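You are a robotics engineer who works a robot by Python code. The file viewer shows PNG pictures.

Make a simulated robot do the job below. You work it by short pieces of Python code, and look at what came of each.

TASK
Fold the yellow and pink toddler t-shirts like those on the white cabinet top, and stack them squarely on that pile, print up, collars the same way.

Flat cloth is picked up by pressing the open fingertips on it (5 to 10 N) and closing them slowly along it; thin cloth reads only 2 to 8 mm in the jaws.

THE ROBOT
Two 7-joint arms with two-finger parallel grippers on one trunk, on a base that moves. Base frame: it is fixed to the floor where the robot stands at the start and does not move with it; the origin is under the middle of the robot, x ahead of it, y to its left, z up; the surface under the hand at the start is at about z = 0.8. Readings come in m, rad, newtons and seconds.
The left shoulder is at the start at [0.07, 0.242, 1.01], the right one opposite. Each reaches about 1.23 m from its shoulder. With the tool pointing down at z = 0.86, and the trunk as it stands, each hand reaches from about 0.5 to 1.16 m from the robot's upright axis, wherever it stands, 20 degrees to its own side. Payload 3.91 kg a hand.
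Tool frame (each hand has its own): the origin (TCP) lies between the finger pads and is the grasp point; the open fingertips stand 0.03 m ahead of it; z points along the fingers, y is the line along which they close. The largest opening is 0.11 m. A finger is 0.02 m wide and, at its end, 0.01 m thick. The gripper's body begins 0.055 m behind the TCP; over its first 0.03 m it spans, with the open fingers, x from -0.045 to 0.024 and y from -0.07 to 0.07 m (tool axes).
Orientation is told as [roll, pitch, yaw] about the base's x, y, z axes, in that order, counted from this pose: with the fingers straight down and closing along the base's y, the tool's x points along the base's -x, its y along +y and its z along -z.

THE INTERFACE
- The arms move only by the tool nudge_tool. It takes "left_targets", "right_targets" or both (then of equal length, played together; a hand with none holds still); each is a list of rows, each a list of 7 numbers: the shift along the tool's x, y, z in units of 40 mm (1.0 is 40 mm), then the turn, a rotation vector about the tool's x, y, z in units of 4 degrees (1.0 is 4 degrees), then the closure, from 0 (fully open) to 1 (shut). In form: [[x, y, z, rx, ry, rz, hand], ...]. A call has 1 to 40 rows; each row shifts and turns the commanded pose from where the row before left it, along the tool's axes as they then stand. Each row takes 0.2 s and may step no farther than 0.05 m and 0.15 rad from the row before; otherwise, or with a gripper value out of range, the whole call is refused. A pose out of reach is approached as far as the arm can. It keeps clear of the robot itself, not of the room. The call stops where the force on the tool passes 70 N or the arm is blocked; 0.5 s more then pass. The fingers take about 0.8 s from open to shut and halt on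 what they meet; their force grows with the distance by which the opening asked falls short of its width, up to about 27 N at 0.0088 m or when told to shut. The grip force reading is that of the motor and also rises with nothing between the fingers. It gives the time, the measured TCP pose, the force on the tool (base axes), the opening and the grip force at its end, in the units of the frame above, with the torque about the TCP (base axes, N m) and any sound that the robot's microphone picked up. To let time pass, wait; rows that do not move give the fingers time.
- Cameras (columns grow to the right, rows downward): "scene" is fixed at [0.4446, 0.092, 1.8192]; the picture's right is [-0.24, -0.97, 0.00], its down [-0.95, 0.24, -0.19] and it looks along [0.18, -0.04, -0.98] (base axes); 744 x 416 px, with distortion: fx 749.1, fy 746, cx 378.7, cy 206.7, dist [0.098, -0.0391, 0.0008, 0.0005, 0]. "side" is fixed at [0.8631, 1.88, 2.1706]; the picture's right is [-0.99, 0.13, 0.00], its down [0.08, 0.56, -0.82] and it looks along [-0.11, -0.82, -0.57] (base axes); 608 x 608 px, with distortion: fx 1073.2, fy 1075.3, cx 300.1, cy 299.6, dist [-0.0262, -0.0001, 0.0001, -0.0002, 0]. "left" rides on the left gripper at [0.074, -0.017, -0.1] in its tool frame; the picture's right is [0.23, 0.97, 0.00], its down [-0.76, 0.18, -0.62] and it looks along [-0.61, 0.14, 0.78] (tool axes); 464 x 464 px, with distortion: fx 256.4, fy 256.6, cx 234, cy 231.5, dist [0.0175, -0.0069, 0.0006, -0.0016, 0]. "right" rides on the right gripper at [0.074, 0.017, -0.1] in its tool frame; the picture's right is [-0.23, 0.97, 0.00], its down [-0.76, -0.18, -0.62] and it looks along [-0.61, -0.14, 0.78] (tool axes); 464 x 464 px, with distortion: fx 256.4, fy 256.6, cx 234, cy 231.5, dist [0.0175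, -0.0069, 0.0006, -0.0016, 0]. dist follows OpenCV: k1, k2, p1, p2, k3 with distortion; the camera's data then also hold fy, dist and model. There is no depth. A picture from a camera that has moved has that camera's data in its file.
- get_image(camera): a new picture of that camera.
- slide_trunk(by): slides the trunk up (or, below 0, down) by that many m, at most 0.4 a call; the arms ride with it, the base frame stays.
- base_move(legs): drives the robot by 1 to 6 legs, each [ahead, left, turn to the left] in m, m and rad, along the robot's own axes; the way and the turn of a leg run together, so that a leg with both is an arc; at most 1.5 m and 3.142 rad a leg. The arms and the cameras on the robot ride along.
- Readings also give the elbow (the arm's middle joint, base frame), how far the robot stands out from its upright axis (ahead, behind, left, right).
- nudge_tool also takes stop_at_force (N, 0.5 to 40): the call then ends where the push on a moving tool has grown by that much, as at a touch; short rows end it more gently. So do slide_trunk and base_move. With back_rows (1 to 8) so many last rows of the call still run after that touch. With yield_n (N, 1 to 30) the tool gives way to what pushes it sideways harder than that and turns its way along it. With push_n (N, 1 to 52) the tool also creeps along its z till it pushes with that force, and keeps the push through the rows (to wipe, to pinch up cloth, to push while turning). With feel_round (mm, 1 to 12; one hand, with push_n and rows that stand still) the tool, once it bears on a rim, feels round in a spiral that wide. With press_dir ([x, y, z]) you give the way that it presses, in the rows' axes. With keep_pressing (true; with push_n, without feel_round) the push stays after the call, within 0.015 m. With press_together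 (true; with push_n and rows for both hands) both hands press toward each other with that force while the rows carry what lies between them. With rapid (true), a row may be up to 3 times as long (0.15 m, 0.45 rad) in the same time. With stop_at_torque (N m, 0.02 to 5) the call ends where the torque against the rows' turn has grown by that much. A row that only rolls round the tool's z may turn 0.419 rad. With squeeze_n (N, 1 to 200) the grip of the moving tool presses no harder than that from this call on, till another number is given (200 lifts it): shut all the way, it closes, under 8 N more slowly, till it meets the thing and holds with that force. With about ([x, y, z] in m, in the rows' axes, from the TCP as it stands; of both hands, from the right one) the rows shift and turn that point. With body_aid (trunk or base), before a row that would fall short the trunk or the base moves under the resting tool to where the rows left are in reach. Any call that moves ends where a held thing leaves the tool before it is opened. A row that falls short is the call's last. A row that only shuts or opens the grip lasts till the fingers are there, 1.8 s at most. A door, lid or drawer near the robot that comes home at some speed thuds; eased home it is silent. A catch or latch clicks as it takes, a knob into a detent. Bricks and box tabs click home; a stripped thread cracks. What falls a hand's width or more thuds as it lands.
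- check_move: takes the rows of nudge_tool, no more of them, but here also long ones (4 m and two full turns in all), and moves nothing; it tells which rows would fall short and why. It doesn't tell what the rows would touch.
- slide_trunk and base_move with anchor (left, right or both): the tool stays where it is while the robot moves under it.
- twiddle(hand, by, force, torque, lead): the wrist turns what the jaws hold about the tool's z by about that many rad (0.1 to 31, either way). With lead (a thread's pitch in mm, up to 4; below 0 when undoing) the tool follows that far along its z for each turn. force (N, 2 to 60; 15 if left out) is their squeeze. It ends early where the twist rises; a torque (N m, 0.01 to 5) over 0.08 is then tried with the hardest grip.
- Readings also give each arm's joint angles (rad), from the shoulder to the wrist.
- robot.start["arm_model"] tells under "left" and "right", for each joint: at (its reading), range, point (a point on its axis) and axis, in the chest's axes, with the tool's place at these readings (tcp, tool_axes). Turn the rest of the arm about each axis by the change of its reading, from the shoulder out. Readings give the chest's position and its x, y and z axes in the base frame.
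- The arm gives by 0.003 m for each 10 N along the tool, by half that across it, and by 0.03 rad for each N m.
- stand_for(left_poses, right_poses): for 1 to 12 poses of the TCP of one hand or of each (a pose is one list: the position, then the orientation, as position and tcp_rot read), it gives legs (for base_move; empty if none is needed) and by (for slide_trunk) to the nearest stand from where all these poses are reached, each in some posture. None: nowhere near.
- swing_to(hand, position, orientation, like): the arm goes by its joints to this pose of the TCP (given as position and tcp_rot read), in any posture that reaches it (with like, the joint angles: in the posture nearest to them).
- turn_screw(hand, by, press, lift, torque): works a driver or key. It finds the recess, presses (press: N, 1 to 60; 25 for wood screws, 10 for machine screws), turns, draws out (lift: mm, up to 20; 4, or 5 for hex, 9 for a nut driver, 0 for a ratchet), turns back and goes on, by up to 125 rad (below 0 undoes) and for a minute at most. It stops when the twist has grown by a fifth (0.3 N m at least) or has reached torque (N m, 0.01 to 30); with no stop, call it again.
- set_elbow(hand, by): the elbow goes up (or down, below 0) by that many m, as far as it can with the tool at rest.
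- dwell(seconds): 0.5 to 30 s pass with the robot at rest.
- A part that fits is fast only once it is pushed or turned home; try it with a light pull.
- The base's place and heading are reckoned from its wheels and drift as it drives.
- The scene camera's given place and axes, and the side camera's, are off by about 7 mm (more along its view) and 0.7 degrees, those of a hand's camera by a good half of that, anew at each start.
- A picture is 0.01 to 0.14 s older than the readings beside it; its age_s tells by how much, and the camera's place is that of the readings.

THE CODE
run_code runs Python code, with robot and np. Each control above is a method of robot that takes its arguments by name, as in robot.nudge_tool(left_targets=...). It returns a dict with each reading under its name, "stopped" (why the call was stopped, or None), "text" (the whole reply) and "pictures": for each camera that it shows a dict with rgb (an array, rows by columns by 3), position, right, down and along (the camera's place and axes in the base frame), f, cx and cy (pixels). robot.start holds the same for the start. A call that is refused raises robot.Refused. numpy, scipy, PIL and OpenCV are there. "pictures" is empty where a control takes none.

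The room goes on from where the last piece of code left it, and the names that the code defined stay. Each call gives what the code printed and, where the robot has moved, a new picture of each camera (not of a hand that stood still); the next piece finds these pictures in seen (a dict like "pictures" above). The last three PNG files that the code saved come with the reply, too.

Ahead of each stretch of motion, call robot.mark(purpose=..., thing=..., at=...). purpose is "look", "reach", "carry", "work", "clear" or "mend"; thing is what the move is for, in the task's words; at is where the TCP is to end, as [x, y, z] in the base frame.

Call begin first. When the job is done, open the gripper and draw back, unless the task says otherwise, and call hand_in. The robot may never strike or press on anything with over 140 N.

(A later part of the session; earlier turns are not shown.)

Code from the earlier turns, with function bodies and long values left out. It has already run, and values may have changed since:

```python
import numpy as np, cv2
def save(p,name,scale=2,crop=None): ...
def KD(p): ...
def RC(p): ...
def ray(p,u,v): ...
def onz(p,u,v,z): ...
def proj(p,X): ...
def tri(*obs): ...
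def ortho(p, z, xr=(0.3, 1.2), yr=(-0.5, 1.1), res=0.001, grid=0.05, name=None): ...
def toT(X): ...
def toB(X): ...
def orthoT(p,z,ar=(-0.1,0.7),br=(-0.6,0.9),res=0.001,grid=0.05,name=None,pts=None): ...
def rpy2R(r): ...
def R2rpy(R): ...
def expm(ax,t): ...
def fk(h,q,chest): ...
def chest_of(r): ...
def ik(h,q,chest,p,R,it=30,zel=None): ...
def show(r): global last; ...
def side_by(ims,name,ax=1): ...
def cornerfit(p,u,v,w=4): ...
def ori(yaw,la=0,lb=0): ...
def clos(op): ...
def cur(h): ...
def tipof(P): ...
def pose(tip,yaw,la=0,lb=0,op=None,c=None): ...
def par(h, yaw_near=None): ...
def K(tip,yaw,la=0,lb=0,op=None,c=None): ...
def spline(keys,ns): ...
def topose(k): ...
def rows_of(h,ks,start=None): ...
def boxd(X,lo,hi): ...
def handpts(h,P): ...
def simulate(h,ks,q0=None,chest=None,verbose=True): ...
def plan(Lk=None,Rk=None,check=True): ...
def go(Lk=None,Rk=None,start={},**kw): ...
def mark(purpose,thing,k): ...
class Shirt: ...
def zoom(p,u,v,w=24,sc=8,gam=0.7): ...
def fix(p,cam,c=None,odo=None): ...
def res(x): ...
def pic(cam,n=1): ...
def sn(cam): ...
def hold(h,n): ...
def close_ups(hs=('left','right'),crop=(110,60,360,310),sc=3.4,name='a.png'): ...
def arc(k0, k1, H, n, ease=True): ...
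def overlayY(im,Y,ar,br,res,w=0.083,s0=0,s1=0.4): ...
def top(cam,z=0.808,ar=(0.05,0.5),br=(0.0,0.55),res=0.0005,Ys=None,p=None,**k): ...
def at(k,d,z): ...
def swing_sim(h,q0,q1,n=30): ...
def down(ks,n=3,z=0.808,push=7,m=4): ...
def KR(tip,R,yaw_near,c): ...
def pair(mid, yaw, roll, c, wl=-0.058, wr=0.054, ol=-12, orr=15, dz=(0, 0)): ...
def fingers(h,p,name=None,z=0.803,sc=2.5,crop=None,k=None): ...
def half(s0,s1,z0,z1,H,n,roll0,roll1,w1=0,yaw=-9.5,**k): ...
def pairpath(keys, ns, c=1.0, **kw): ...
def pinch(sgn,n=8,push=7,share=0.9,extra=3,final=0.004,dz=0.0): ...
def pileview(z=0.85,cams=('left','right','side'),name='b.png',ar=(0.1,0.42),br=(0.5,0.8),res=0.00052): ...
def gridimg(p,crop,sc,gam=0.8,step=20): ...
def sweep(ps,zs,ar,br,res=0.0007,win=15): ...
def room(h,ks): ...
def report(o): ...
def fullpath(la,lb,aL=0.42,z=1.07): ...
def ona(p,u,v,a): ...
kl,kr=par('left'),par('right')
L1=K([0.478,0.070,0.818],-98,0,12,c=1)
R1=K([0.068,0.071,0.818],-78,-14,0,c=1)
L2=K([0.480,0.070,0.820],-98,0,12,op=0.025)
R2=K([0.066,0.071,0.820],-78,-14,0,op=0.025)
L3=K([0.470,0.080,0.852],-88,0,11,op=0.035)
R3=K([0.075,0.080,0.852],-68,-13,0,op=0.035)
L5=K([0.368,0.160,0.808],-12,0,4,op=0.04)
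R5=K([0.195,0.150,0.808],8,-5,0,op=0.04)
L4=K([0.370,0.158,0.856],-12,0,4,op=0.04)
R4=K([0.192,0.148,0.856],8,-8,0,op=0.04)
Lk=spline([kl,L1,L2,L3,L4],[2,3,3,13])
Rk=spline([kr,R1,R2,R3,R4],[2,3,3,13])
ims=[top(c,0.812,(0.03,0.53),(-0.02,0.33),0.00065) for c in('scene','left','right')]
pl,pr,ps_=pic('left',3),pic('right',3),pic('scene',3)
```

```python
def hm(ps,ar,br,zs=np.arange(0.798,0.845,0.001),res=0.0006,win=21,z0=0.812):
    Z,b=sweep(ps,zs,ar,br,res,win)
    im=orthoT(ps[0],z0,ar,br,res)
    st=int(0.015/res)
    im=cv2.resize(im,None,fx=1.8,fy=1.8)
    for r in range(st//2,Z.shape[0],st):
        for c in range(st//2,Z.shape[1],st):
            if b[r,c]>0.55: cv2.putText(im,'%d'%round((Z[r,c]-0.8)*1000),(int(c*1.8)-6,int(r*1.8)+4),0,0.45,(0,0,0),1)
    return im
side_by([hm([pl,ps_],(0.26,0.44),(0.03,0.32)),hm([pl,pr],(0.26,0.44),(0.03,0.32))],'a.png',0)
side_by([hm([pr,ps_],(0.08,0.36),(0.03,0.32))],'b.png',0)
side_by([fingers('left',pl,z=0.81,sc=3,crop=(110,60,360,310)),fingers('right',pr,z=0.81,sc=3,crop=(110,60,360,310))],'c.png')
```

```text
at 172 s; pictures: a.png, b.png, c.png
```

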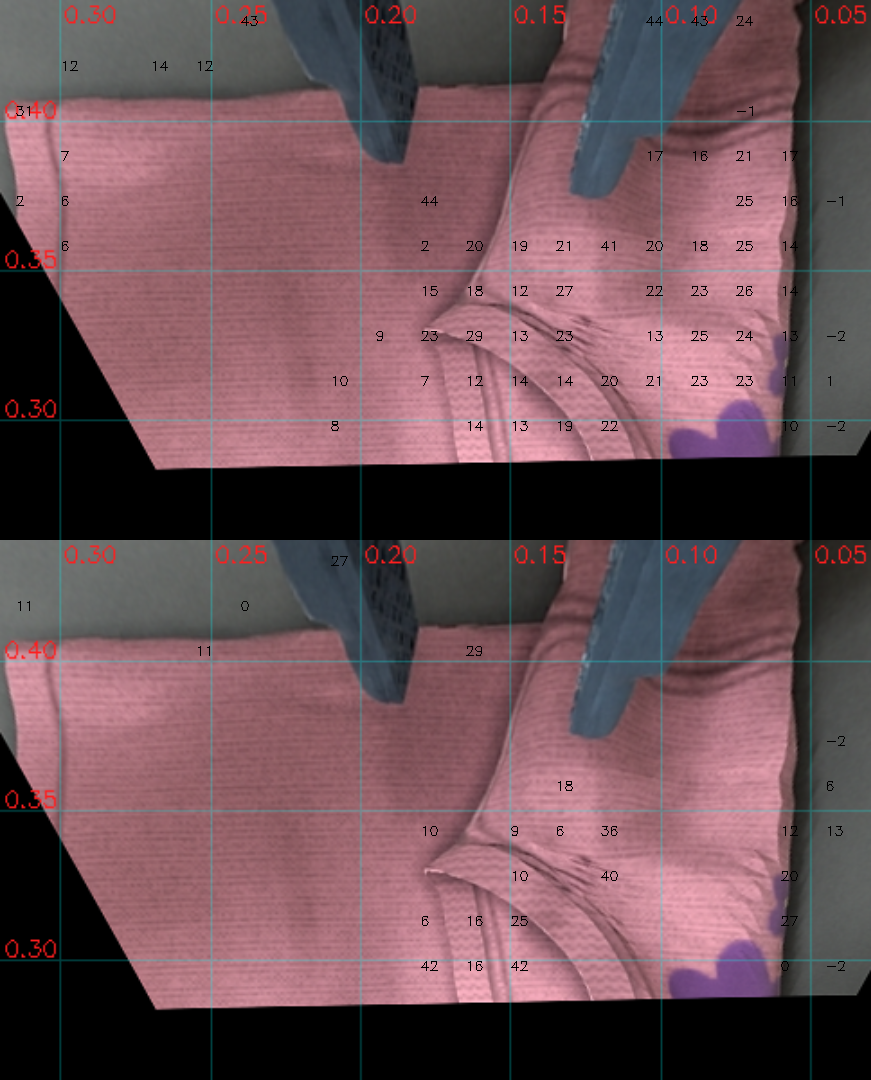

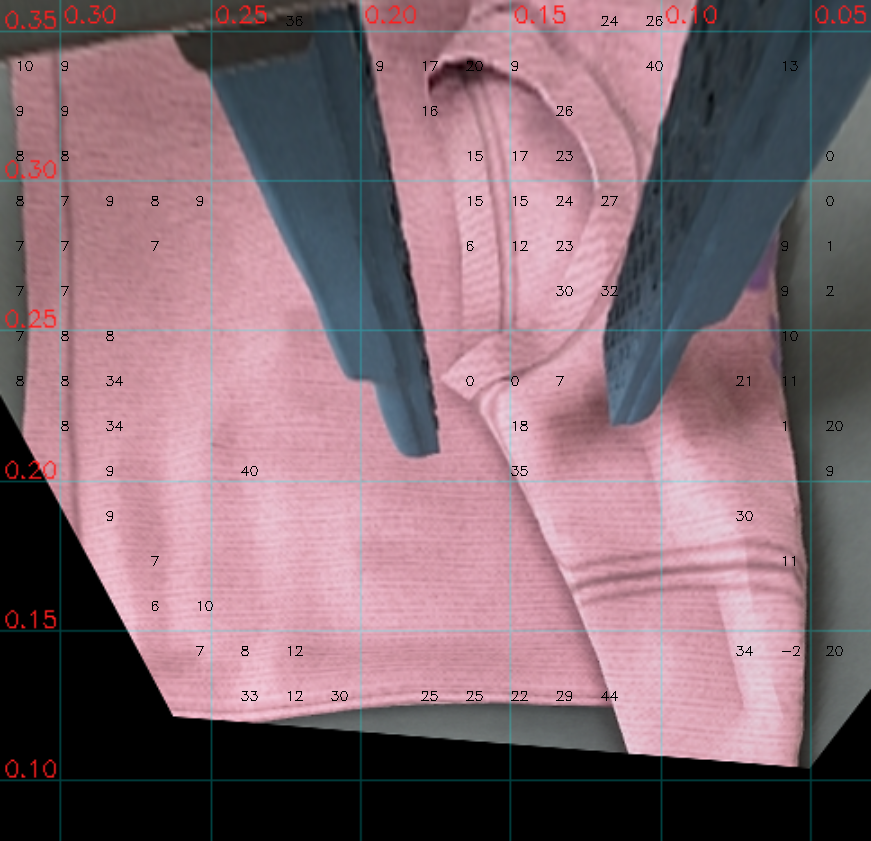

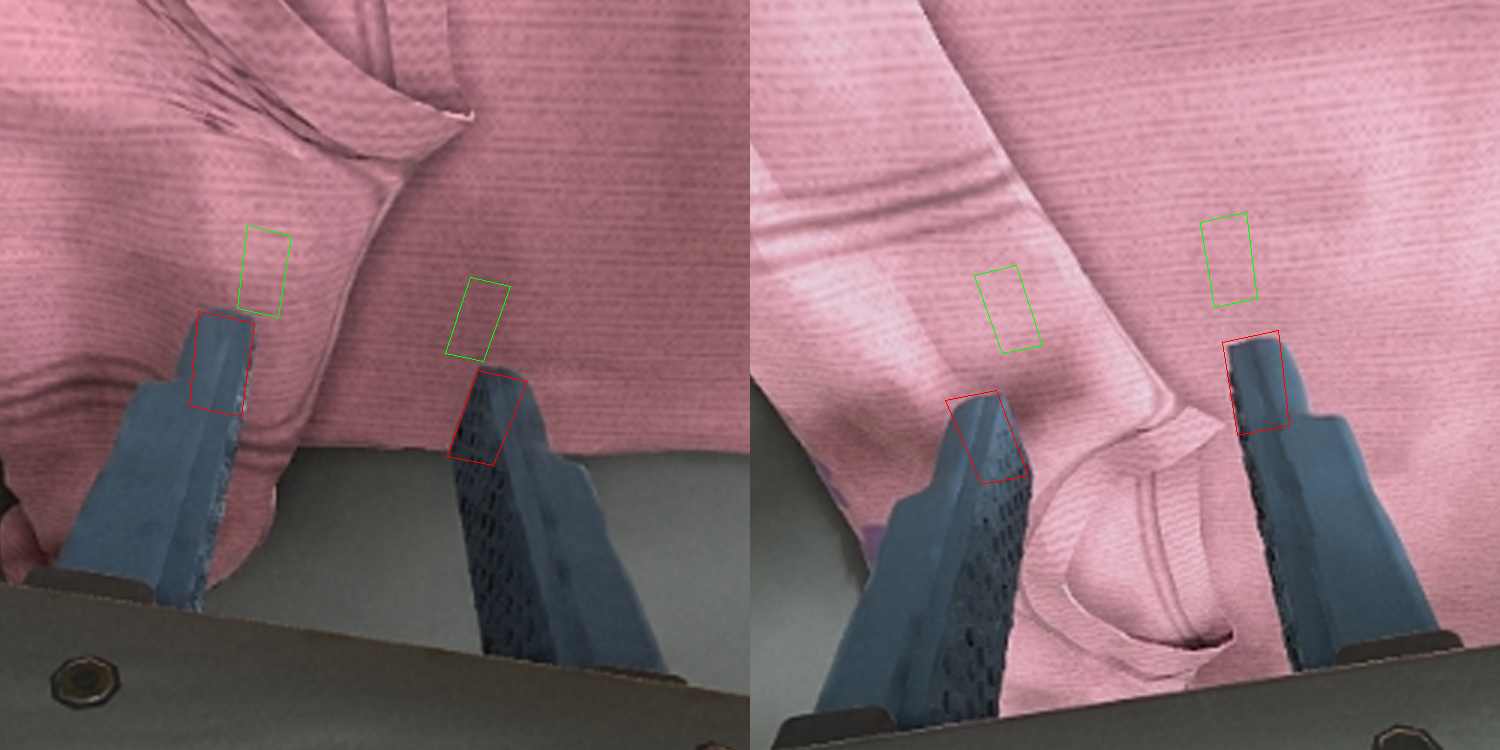

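```python
def light(k,share,final=0.003):
    # end key of a pinch in which the tool shifts toward its +y by share*(op-final)/2
    P=topose(k); d=P[1][:,1].copy(); d[2]=0; d/=np.linalg.norm(d); op=0.11*(1-k[6])
    q=k.copy(); q[:3]+=d*share*(op-final)/2; q[6]=clos(final); return q
L5=K([0.365,0.137,0.8075],-18,0,4,op=0.04); R5=K([0.197,0.130,0.8075],20,-8,0,op=0.04)
side_by([fingers('left',pl,sc=3,crop=(110,60,360,310),k=np.r_[L5[:2],0.815,L5[3:]]),fingers('right',pr,sc=3,crop=(110,60,360,310),k=np.r_[R5[:2],0.815,R5[3:]])],'c.png')
L5a=L5.copy();L5a[2]=0.828;R5a=R5.copy();R5a[2]=0.828
Lk=spline([par('left'),L5a,L5],[3,3]); Rk=spline([par('right'),R5a,R5],[3,3])
plan(Lk,Rk)
```

```text
left 6 rows; max step 0.015 m 0.051 rad
left shelf 0.058 (row 0) table 0.083 ikerr 0.0001 q [ 1.91  0.15 -1.81  1.26  1.98 -1.43  0.75] elbow [0.09 0.57 1.05]
right 6 rows; max step 0.014 m 0.098 rad
right shelf 0.096 (row 0) table 0.082 ikerr 0.0001 q [ 1.83  0.81 -1.59  2.03 -1.47  1.6  -2.28] elbow [-0.04 -0.32  0.98]
hand-hand 0.038 (row 2)
every row is in reach
at 172 s; pictures: scene, side, c.png
```

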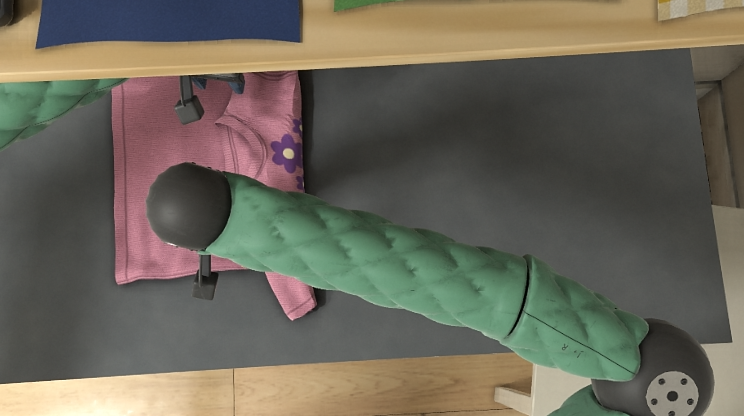

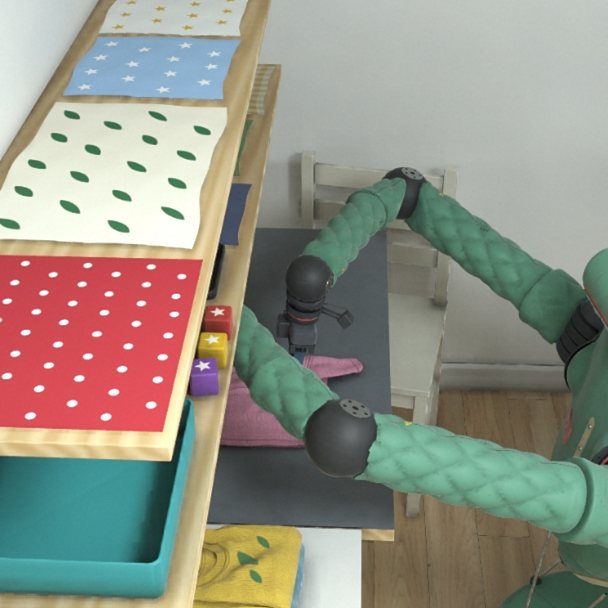

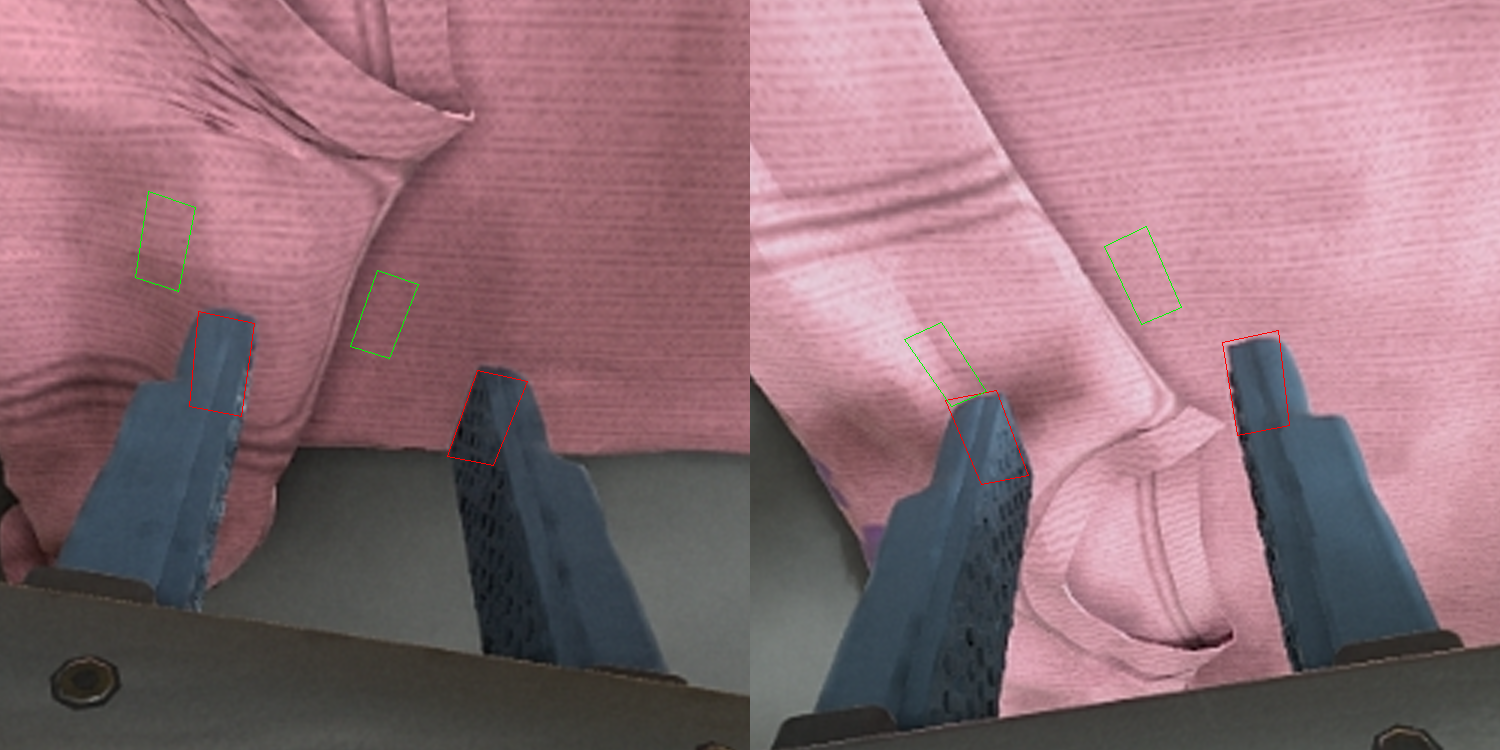

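```python
L5=K([0.365,0.136,0.8072],-18,0,0,op=0.04); R5=K([0.197,0.129,0.8078],20,-8,-3,op=0.04)
L5a=L5.copy();L5a[2]=0.828;R5a=R5.copy();R5a[2]=0.828
L6=light(L5,0.6);R6=light(R5,0.6); L7=L6.copy();L7[6]=1;R7=R6.copy();R7[6]=1
Lk=np.vstack([spline([par('left'),L5a,L5],[3,3]),[L5],spline([L5,L6],[8]),[L7]*3]); Rk=np.vstack([spline([par('right'),R5a,R5],[3,3]),[R5],spline([R5,R6],[8]),[R7]*3])
mark('reach','shoulders of the pink t-shirt',R7)
go(Lk,Rk)
close_ups()
```

```text
t 176.0 stopped None
left T [0.3676 0.1461 0.8385] rpyT [ -0.4  -0.1 -18.3] F [-1.9, -1.2, 4.0] open 0.0048 gf 27.1 
    q [1.929, 0.136, -1.824, 1.262, 1.965, -1.484, 0.75] elb [0.0877 0.5721 1.061 ]
right T [0.1884 0.1376 0.8373] rpyT [ 0.1 -8.4 19.9] F [1.1, -0.1, 0.4] open 0.0031 gf 27.0 
    q [1.831, 0.831, -1.571, 2.054, -1.449, 1.562, -2.265] elb [-0.0488 -0.3246  0.981 ]
  | left joints allow a turn about the tool's z of: [3.665, -2.618]
  | right joints allow a turn about the tool's z of: [5.236, -0.698]
left now [  0.3676   0.1459   0.8085 -18.3321   0.0174   0.4168   1.    ] miss [-0.0008 -0.0007  0.0013 -0.3321  0.0174  0.4168]
right now [ 0.1925  0.1392  0.8076 19.9504 -7.8782 -2.9807  1.    ] miss [-0.0007 -0.0003 -0.0002 -0.0496  0.1218  0.0193]
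at 177 s; pictures: scene, right, left, side, a.png
```

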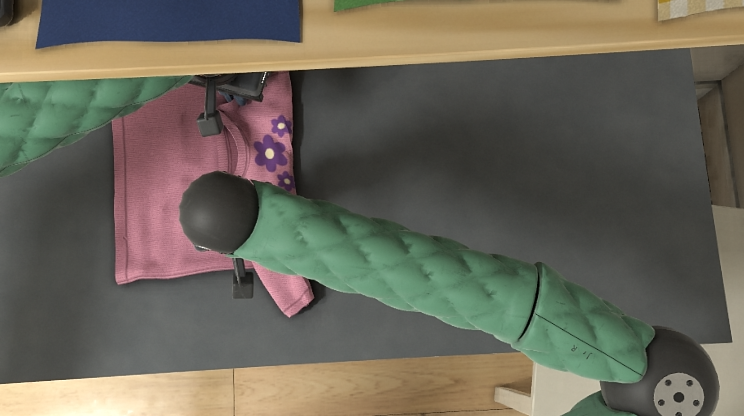

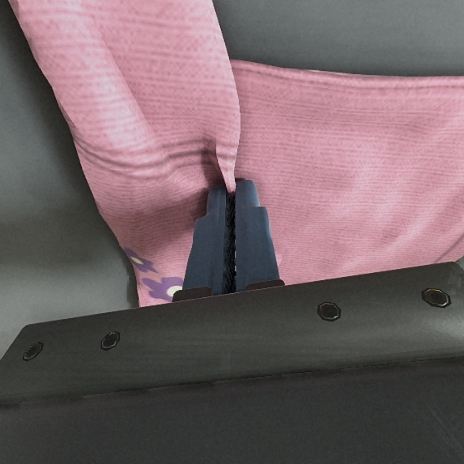

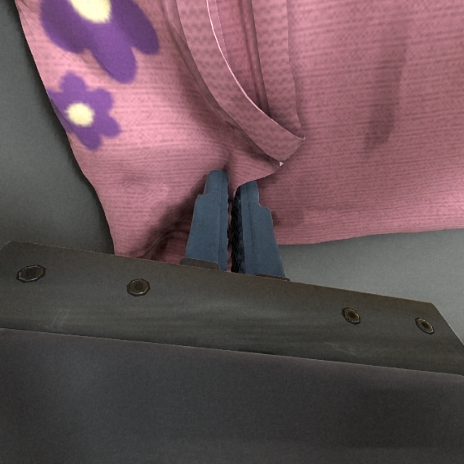

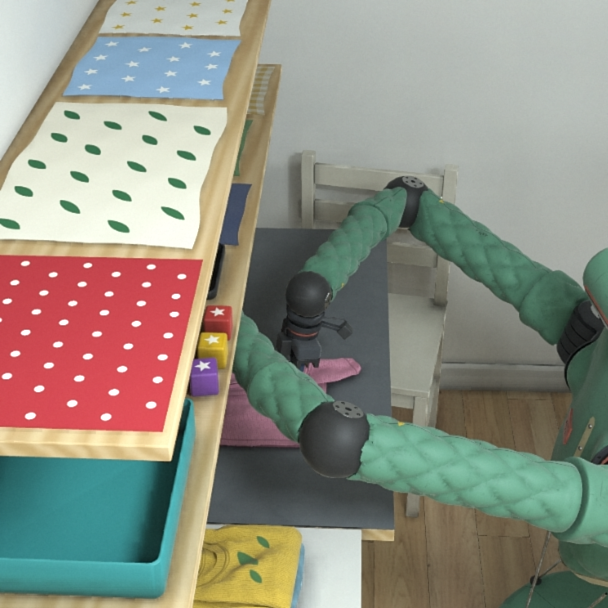

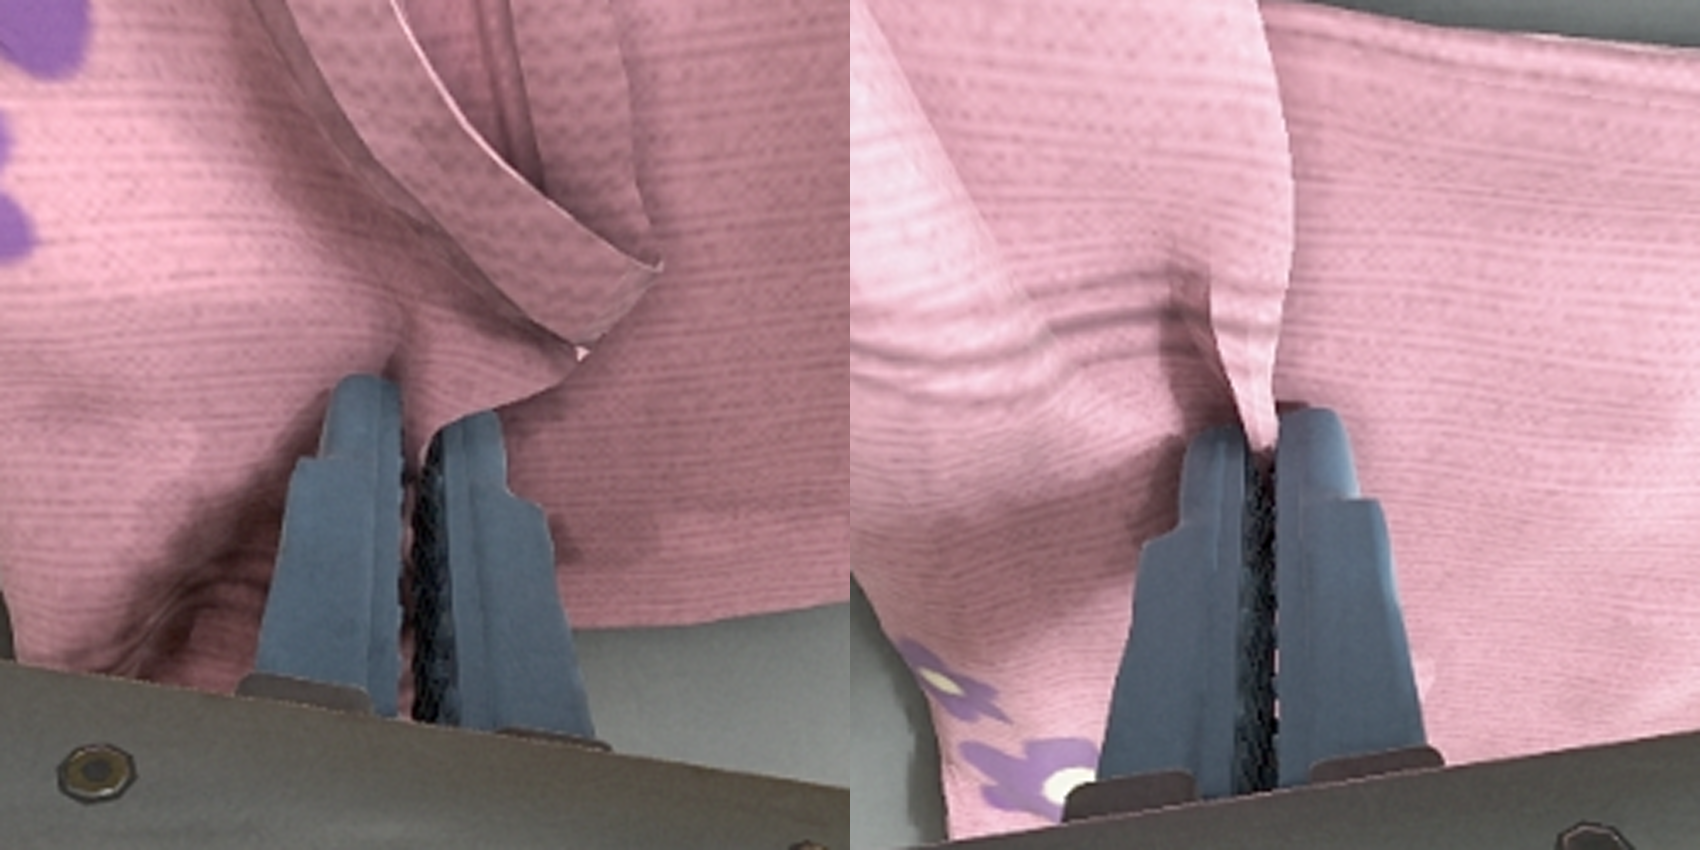

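```python
kl,kr=par('left'),par('right'); kl[2]=0.8075
Le=K([0.368,-0.020,0.812],14,0,-10,c=1); Re=K([0.190,-0.016,0.812],-14,-8,-14,c=1)
LA=arc(kl,Le,0.052,16); RA=arc(kr,Re,0.052,16)
plan(LA,RA)
mark('work','collar flap of the pink t-shirt',Re)
go(LA[:8],RA[:8])
close_ups(crop=(60,0,410,310),sc=2.4)
```

```text
left 16 rows; max step 0.021 m 0.046 rad
left shelf 0.046 (row 7) table 0.082 ikerr 0.0001 q [ 1.91 -0.3  -1.92  0.75  2.02 -1.66  1.22] elbow [0.06 0.34 1.04]
right 16 rows; max step 0.019 m 0.049 rad
right shelf 0.087 (row 7) table 0.075 ikerr 0.0001 q [ 1.8   1.14 -1.55  2.03 -1.35  1.46 -2.  ] elbow [-0.17 -0.43  0.93]
hand-hand 0.042 (row 4)
every row is in reach
t 179.0 stopped None
left T [0.368  0.0618 0.8903] rpyT [ 5.   0.  -1.8] F [-1.1, 0.3, 0.5] open 0.0046 gf 27.6 
    q [1.981, -0.065, -1.845, 1.031, 2.021, -1.606, 1.005] elb [0.0745 0.4638 1.087 ]
right T [0.1869 0.0581 0.8912] rpyT [ 8.  -8.3  2.2] F [1.5, 0.0, 0.0] open 0.0031 gf 27.2 
    q [1.855, 0.979, -1.503, 2.037, -1.353, 1.574, -2.114] elb [-0.1088 -0.3787  0.977 ]
  | left joints allow a turn about the tool's z of: [4.014, -2.094]
  | right joints allow a turn about the tool's z of: [5.236, -0.873]
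left now [ 0.3681  0.0644  0.8604 -1.7732 -0.1542 -4.9823  1.    ] miss [ 0.0003  0.0015 -0.0013  0.3928 -0.1629 -0.1907]
right now [ 0.191   0.0624  0.8618  2.7637 -7.9412 -8.3576  1.    ] miss [-0.0002  0.0008 -0.     -0.2114 -0.0021  0.1328]
at 179 s; pictures: scene, right, left, side, a.png
```

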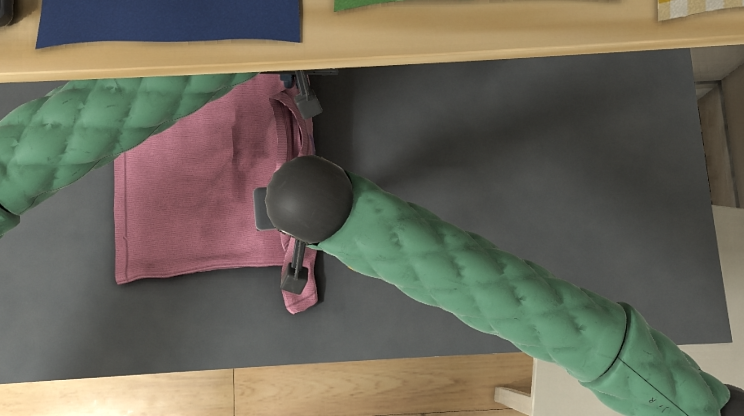

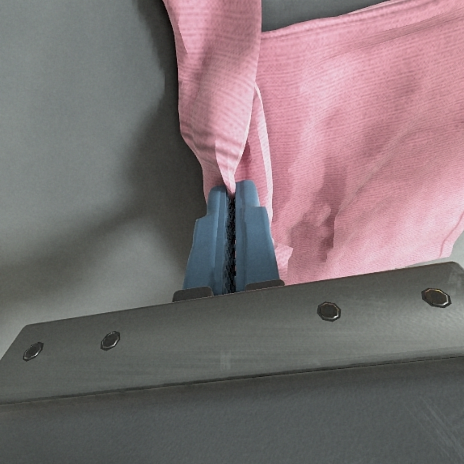

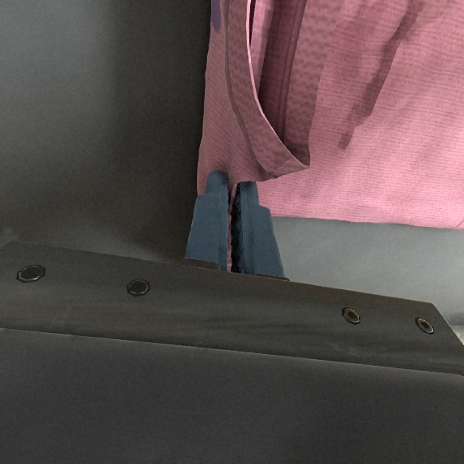

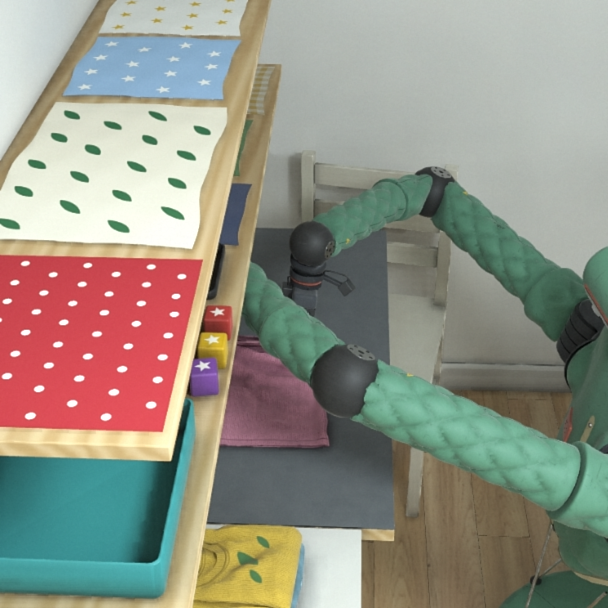

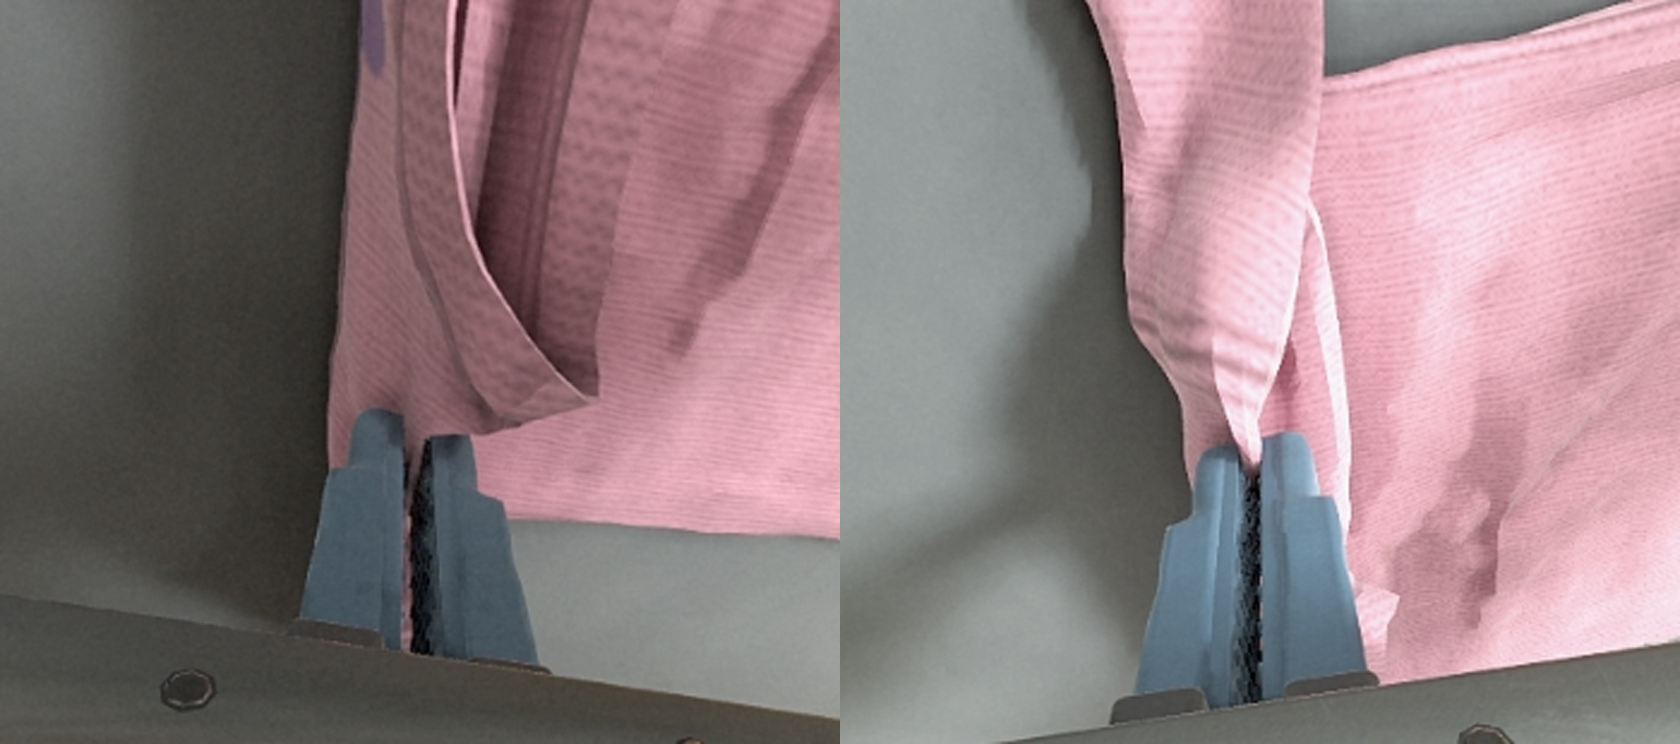

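```python
go(LA[8:],RA[8:])
close_ups(crop=(60,0,410,310),sc=2.4)
ims=[top(c,0.808,(0.03,0.53),(-0.1,0.34),0.0008) for c in('scene','left','right')]
side_by(ims,'b.png')
```

```text
t 181.5 stopped None
left T [ 0.368  -0.0269  0.8428] rpyT [10.  -2.  13.6] F [-2.0, 0.9, 2.2] open 0.0043 gf 27.5 
    q [1.922, -0.291, -1.916, 0.763, 2.028, -1.667, 1.225] elb [0.0582 0.3447 1.044 ]
right T [ 0.1864 -0.0234  0.8417] rpyT [ 15.5  -4.4 -14.4] F [1.6, -0.1, 0.5] open 0.0031 gf 27.6 
    q [1.785, 1.148, -1.518, 2.046, -1.349, 1.471, -1.99] elb [-0.179  -0.4275  0.937 ]
  | left joints allow a turn about the tool's z of: [4.189, -1.745]
  | right joints allow a turn about the tool's z of: [5.061, -0.873]
left now [  0.3678  -0.0216   0.8133  13.757    0.4121 -10.1588   1.    ] miss [-0.0002 -0.0016  0.0013 -0.243   0.4121 -0.1588]
right now [  0.1905  -0.0162   0.8129 -13.8338  -8.0418 -13.9788   1.    ] miss [ 0.0005 -0.0002  0.0009  0.1662 -0.0418  0.0212]
at 182 s; pictures: scene, right, left, side, a.png, b.png
```

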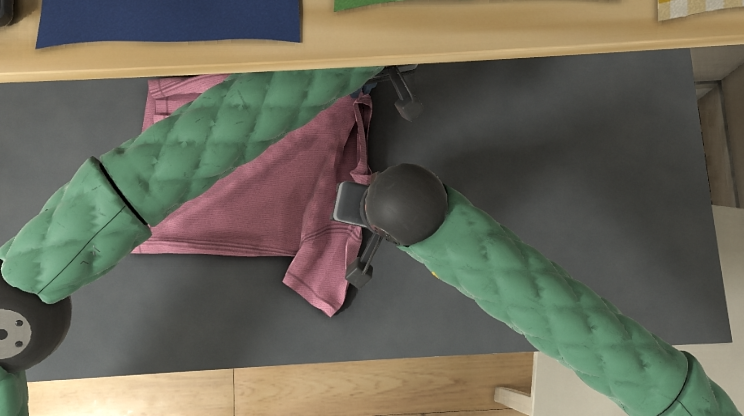

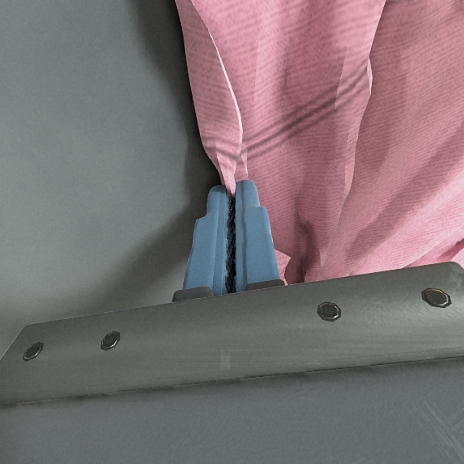

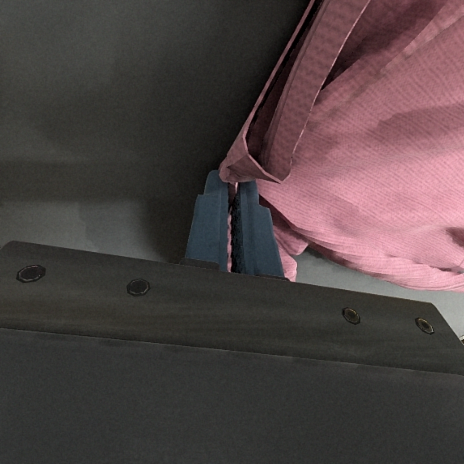

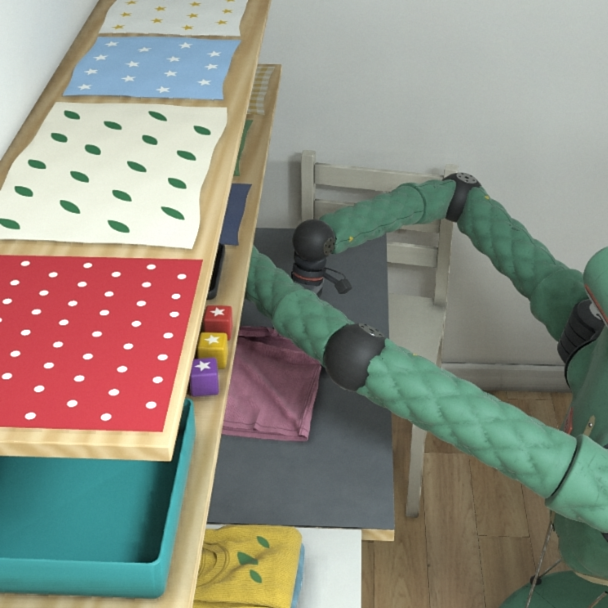

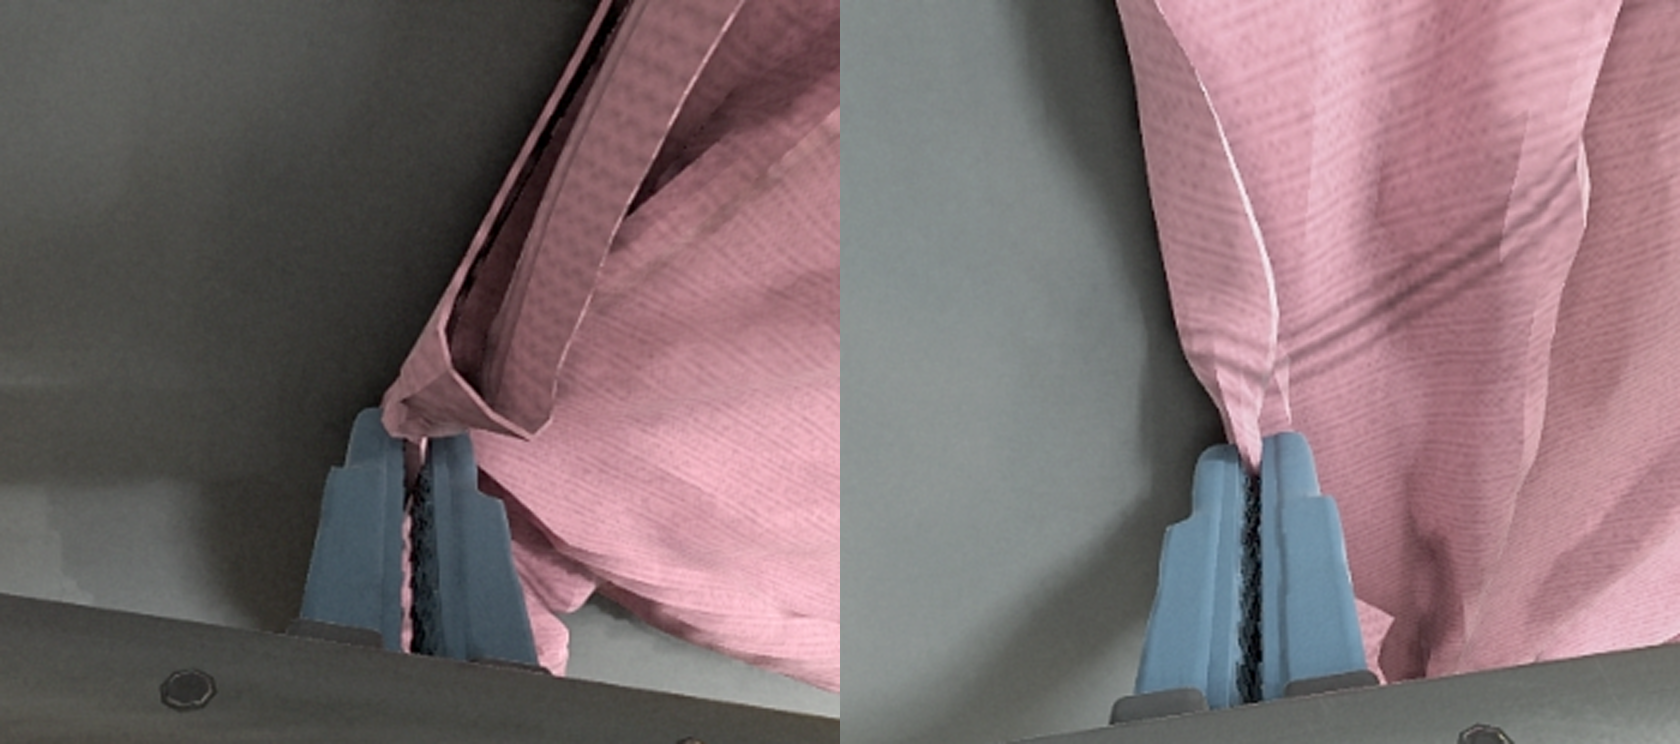

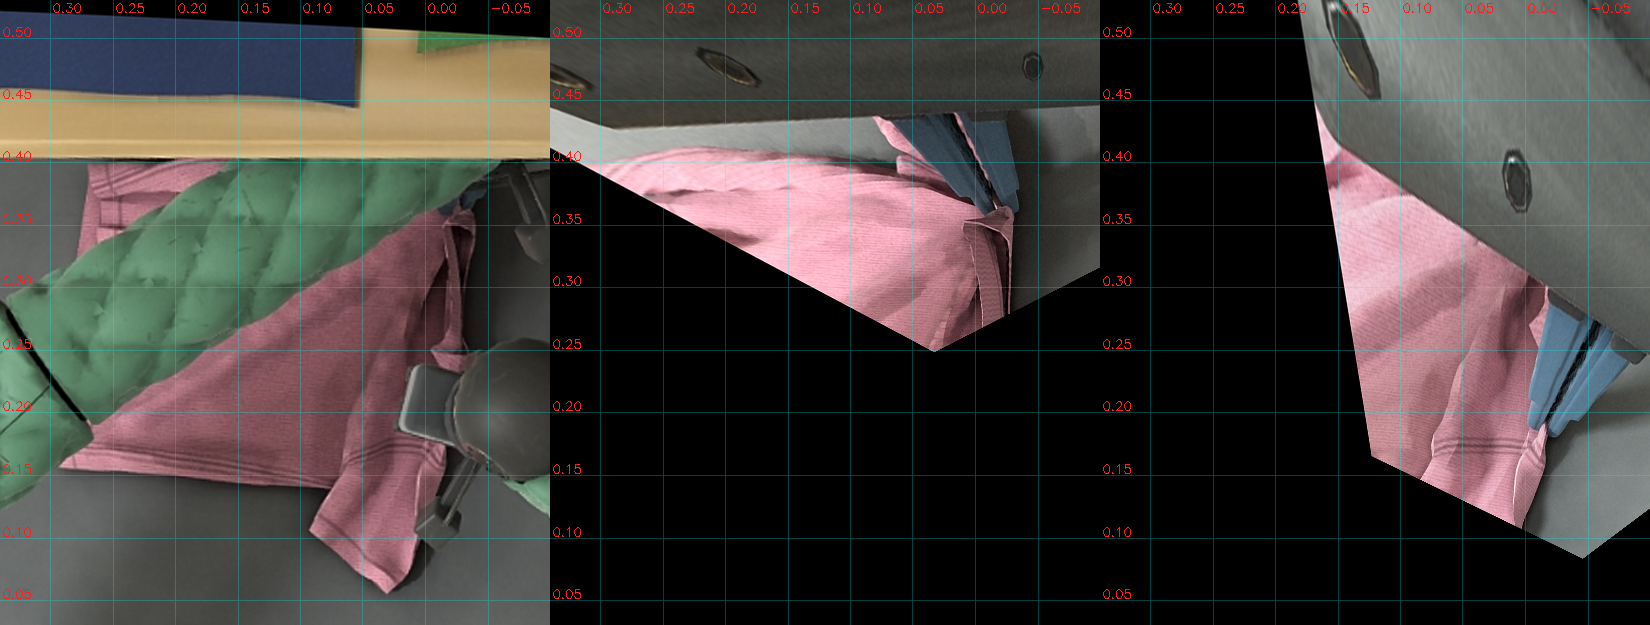

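```python
p=pic('scene',3); ims=[gridimg(p,(110,60,400,330),3.2)]
p=pic('side',3); im=gridimg(p,(200,310,345,445),6.4); ims.append(im)
h=min(i.shape[0] for i in ims); side_by([i[:h] for i in ims],'a.png')
side_by([top('left',0.81,(0.25,0.48),(-0.06,0.33),0.0004)],'b.png')
```

```text
at 182 s; pictures: a.png, b.png
```

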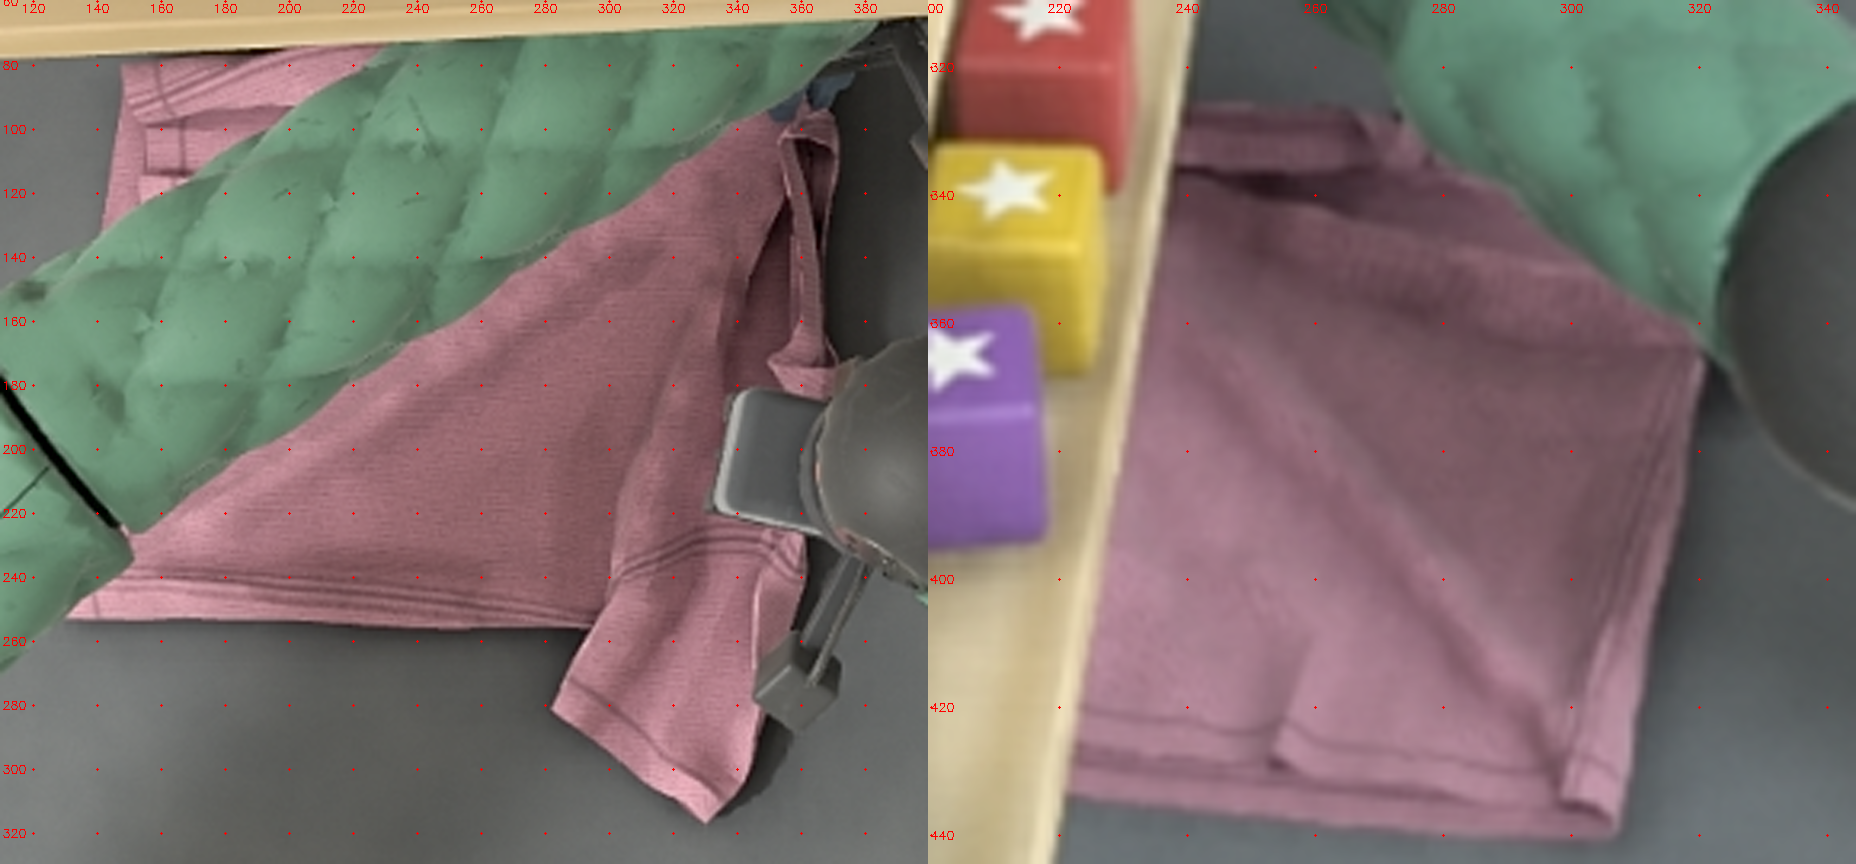

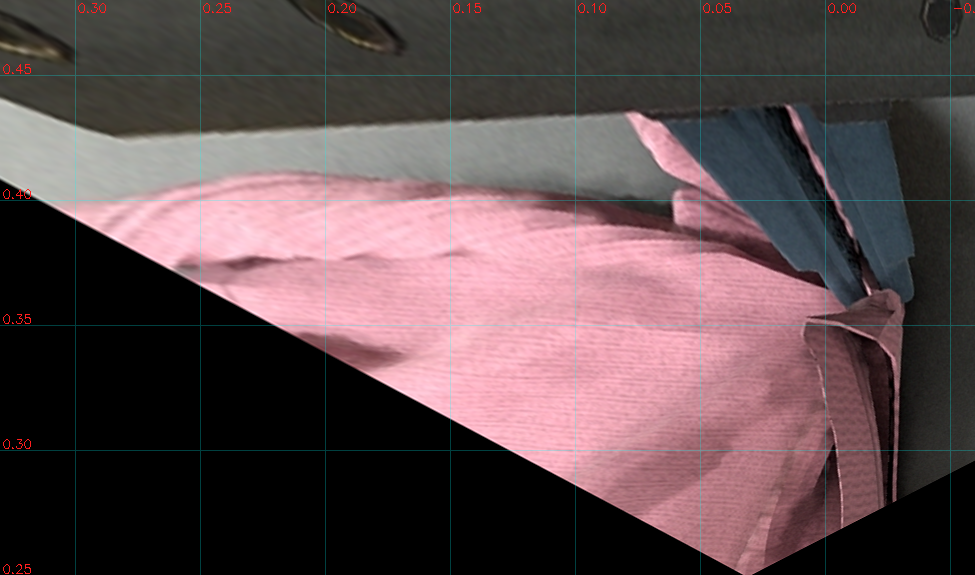

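```python
kl,kr=par('left'),par('right')
L1=K([0.368,-0.026,0.815],13,0,-9,op=0.022); R1=K([0.190,-0.021,0.815],-14,-8,-12,op=0.022)
L2=K([0.370,-0.050,0.816],10,0,-3,op=0.024); R2=K([0.187,-0.045,0.815],-14,-8,-5,op=0.024)
L3=K([0.372,-0.078,0.822],5,0,4,op=0.024); R3=K([0.184,-0.072,0.820],-16,-8,0,op=0.024)
L4=K([0.368,-0.06,0.862],-5,0,6,op=0.03); R4=K([0.186,-0.085,0.858],-24,-8,-2,op=0.03)
L5=K([0.30,0.15,0.875],-50,-2,4,op=0.04); R5=K([0.23,-0.07,0.872],-50,-4,-5,op=0.04)
L6=K([0.165,0.283,0.862],-92,-5,0,op=0.04); R6=K([0.375,-0.02,0.872],-85,4,-8,op=0.04)
ns=[3,2,2,3,7,7]
Lk=spline([kl,L1,L2,L3,L4,L5,L6],ns); Rk=spline([kr,R1,R2,R3,R4,R5,R6],ns)
plan(Lk,Rk); room('right',Rk)
```

```text
left 24 rows; max step 0.039 m 0.126 rad
left shelf 0.033 (row 16) table 0.084 ikerr 0.0000 q [ 2.    0.53 -1.67  1.94  1.87 -1.53 -0.21] elbow [0.02 0.77 1.08]
right 24 rows; max step 0.030 m 0.102 rad
right shelf 0.036 (row 19) table 0.077 ikerr 0.0001 q [ 1.85  0.77 -1.61  1.39 -1.25  1.73 -1.  ] elbow [-0.03 -0.31  0.99]
hand-hand 0.037 (row 9)
every row is in reach
right chair 0.123 wall 0.351
at 182 s; pictures: scene, side
```

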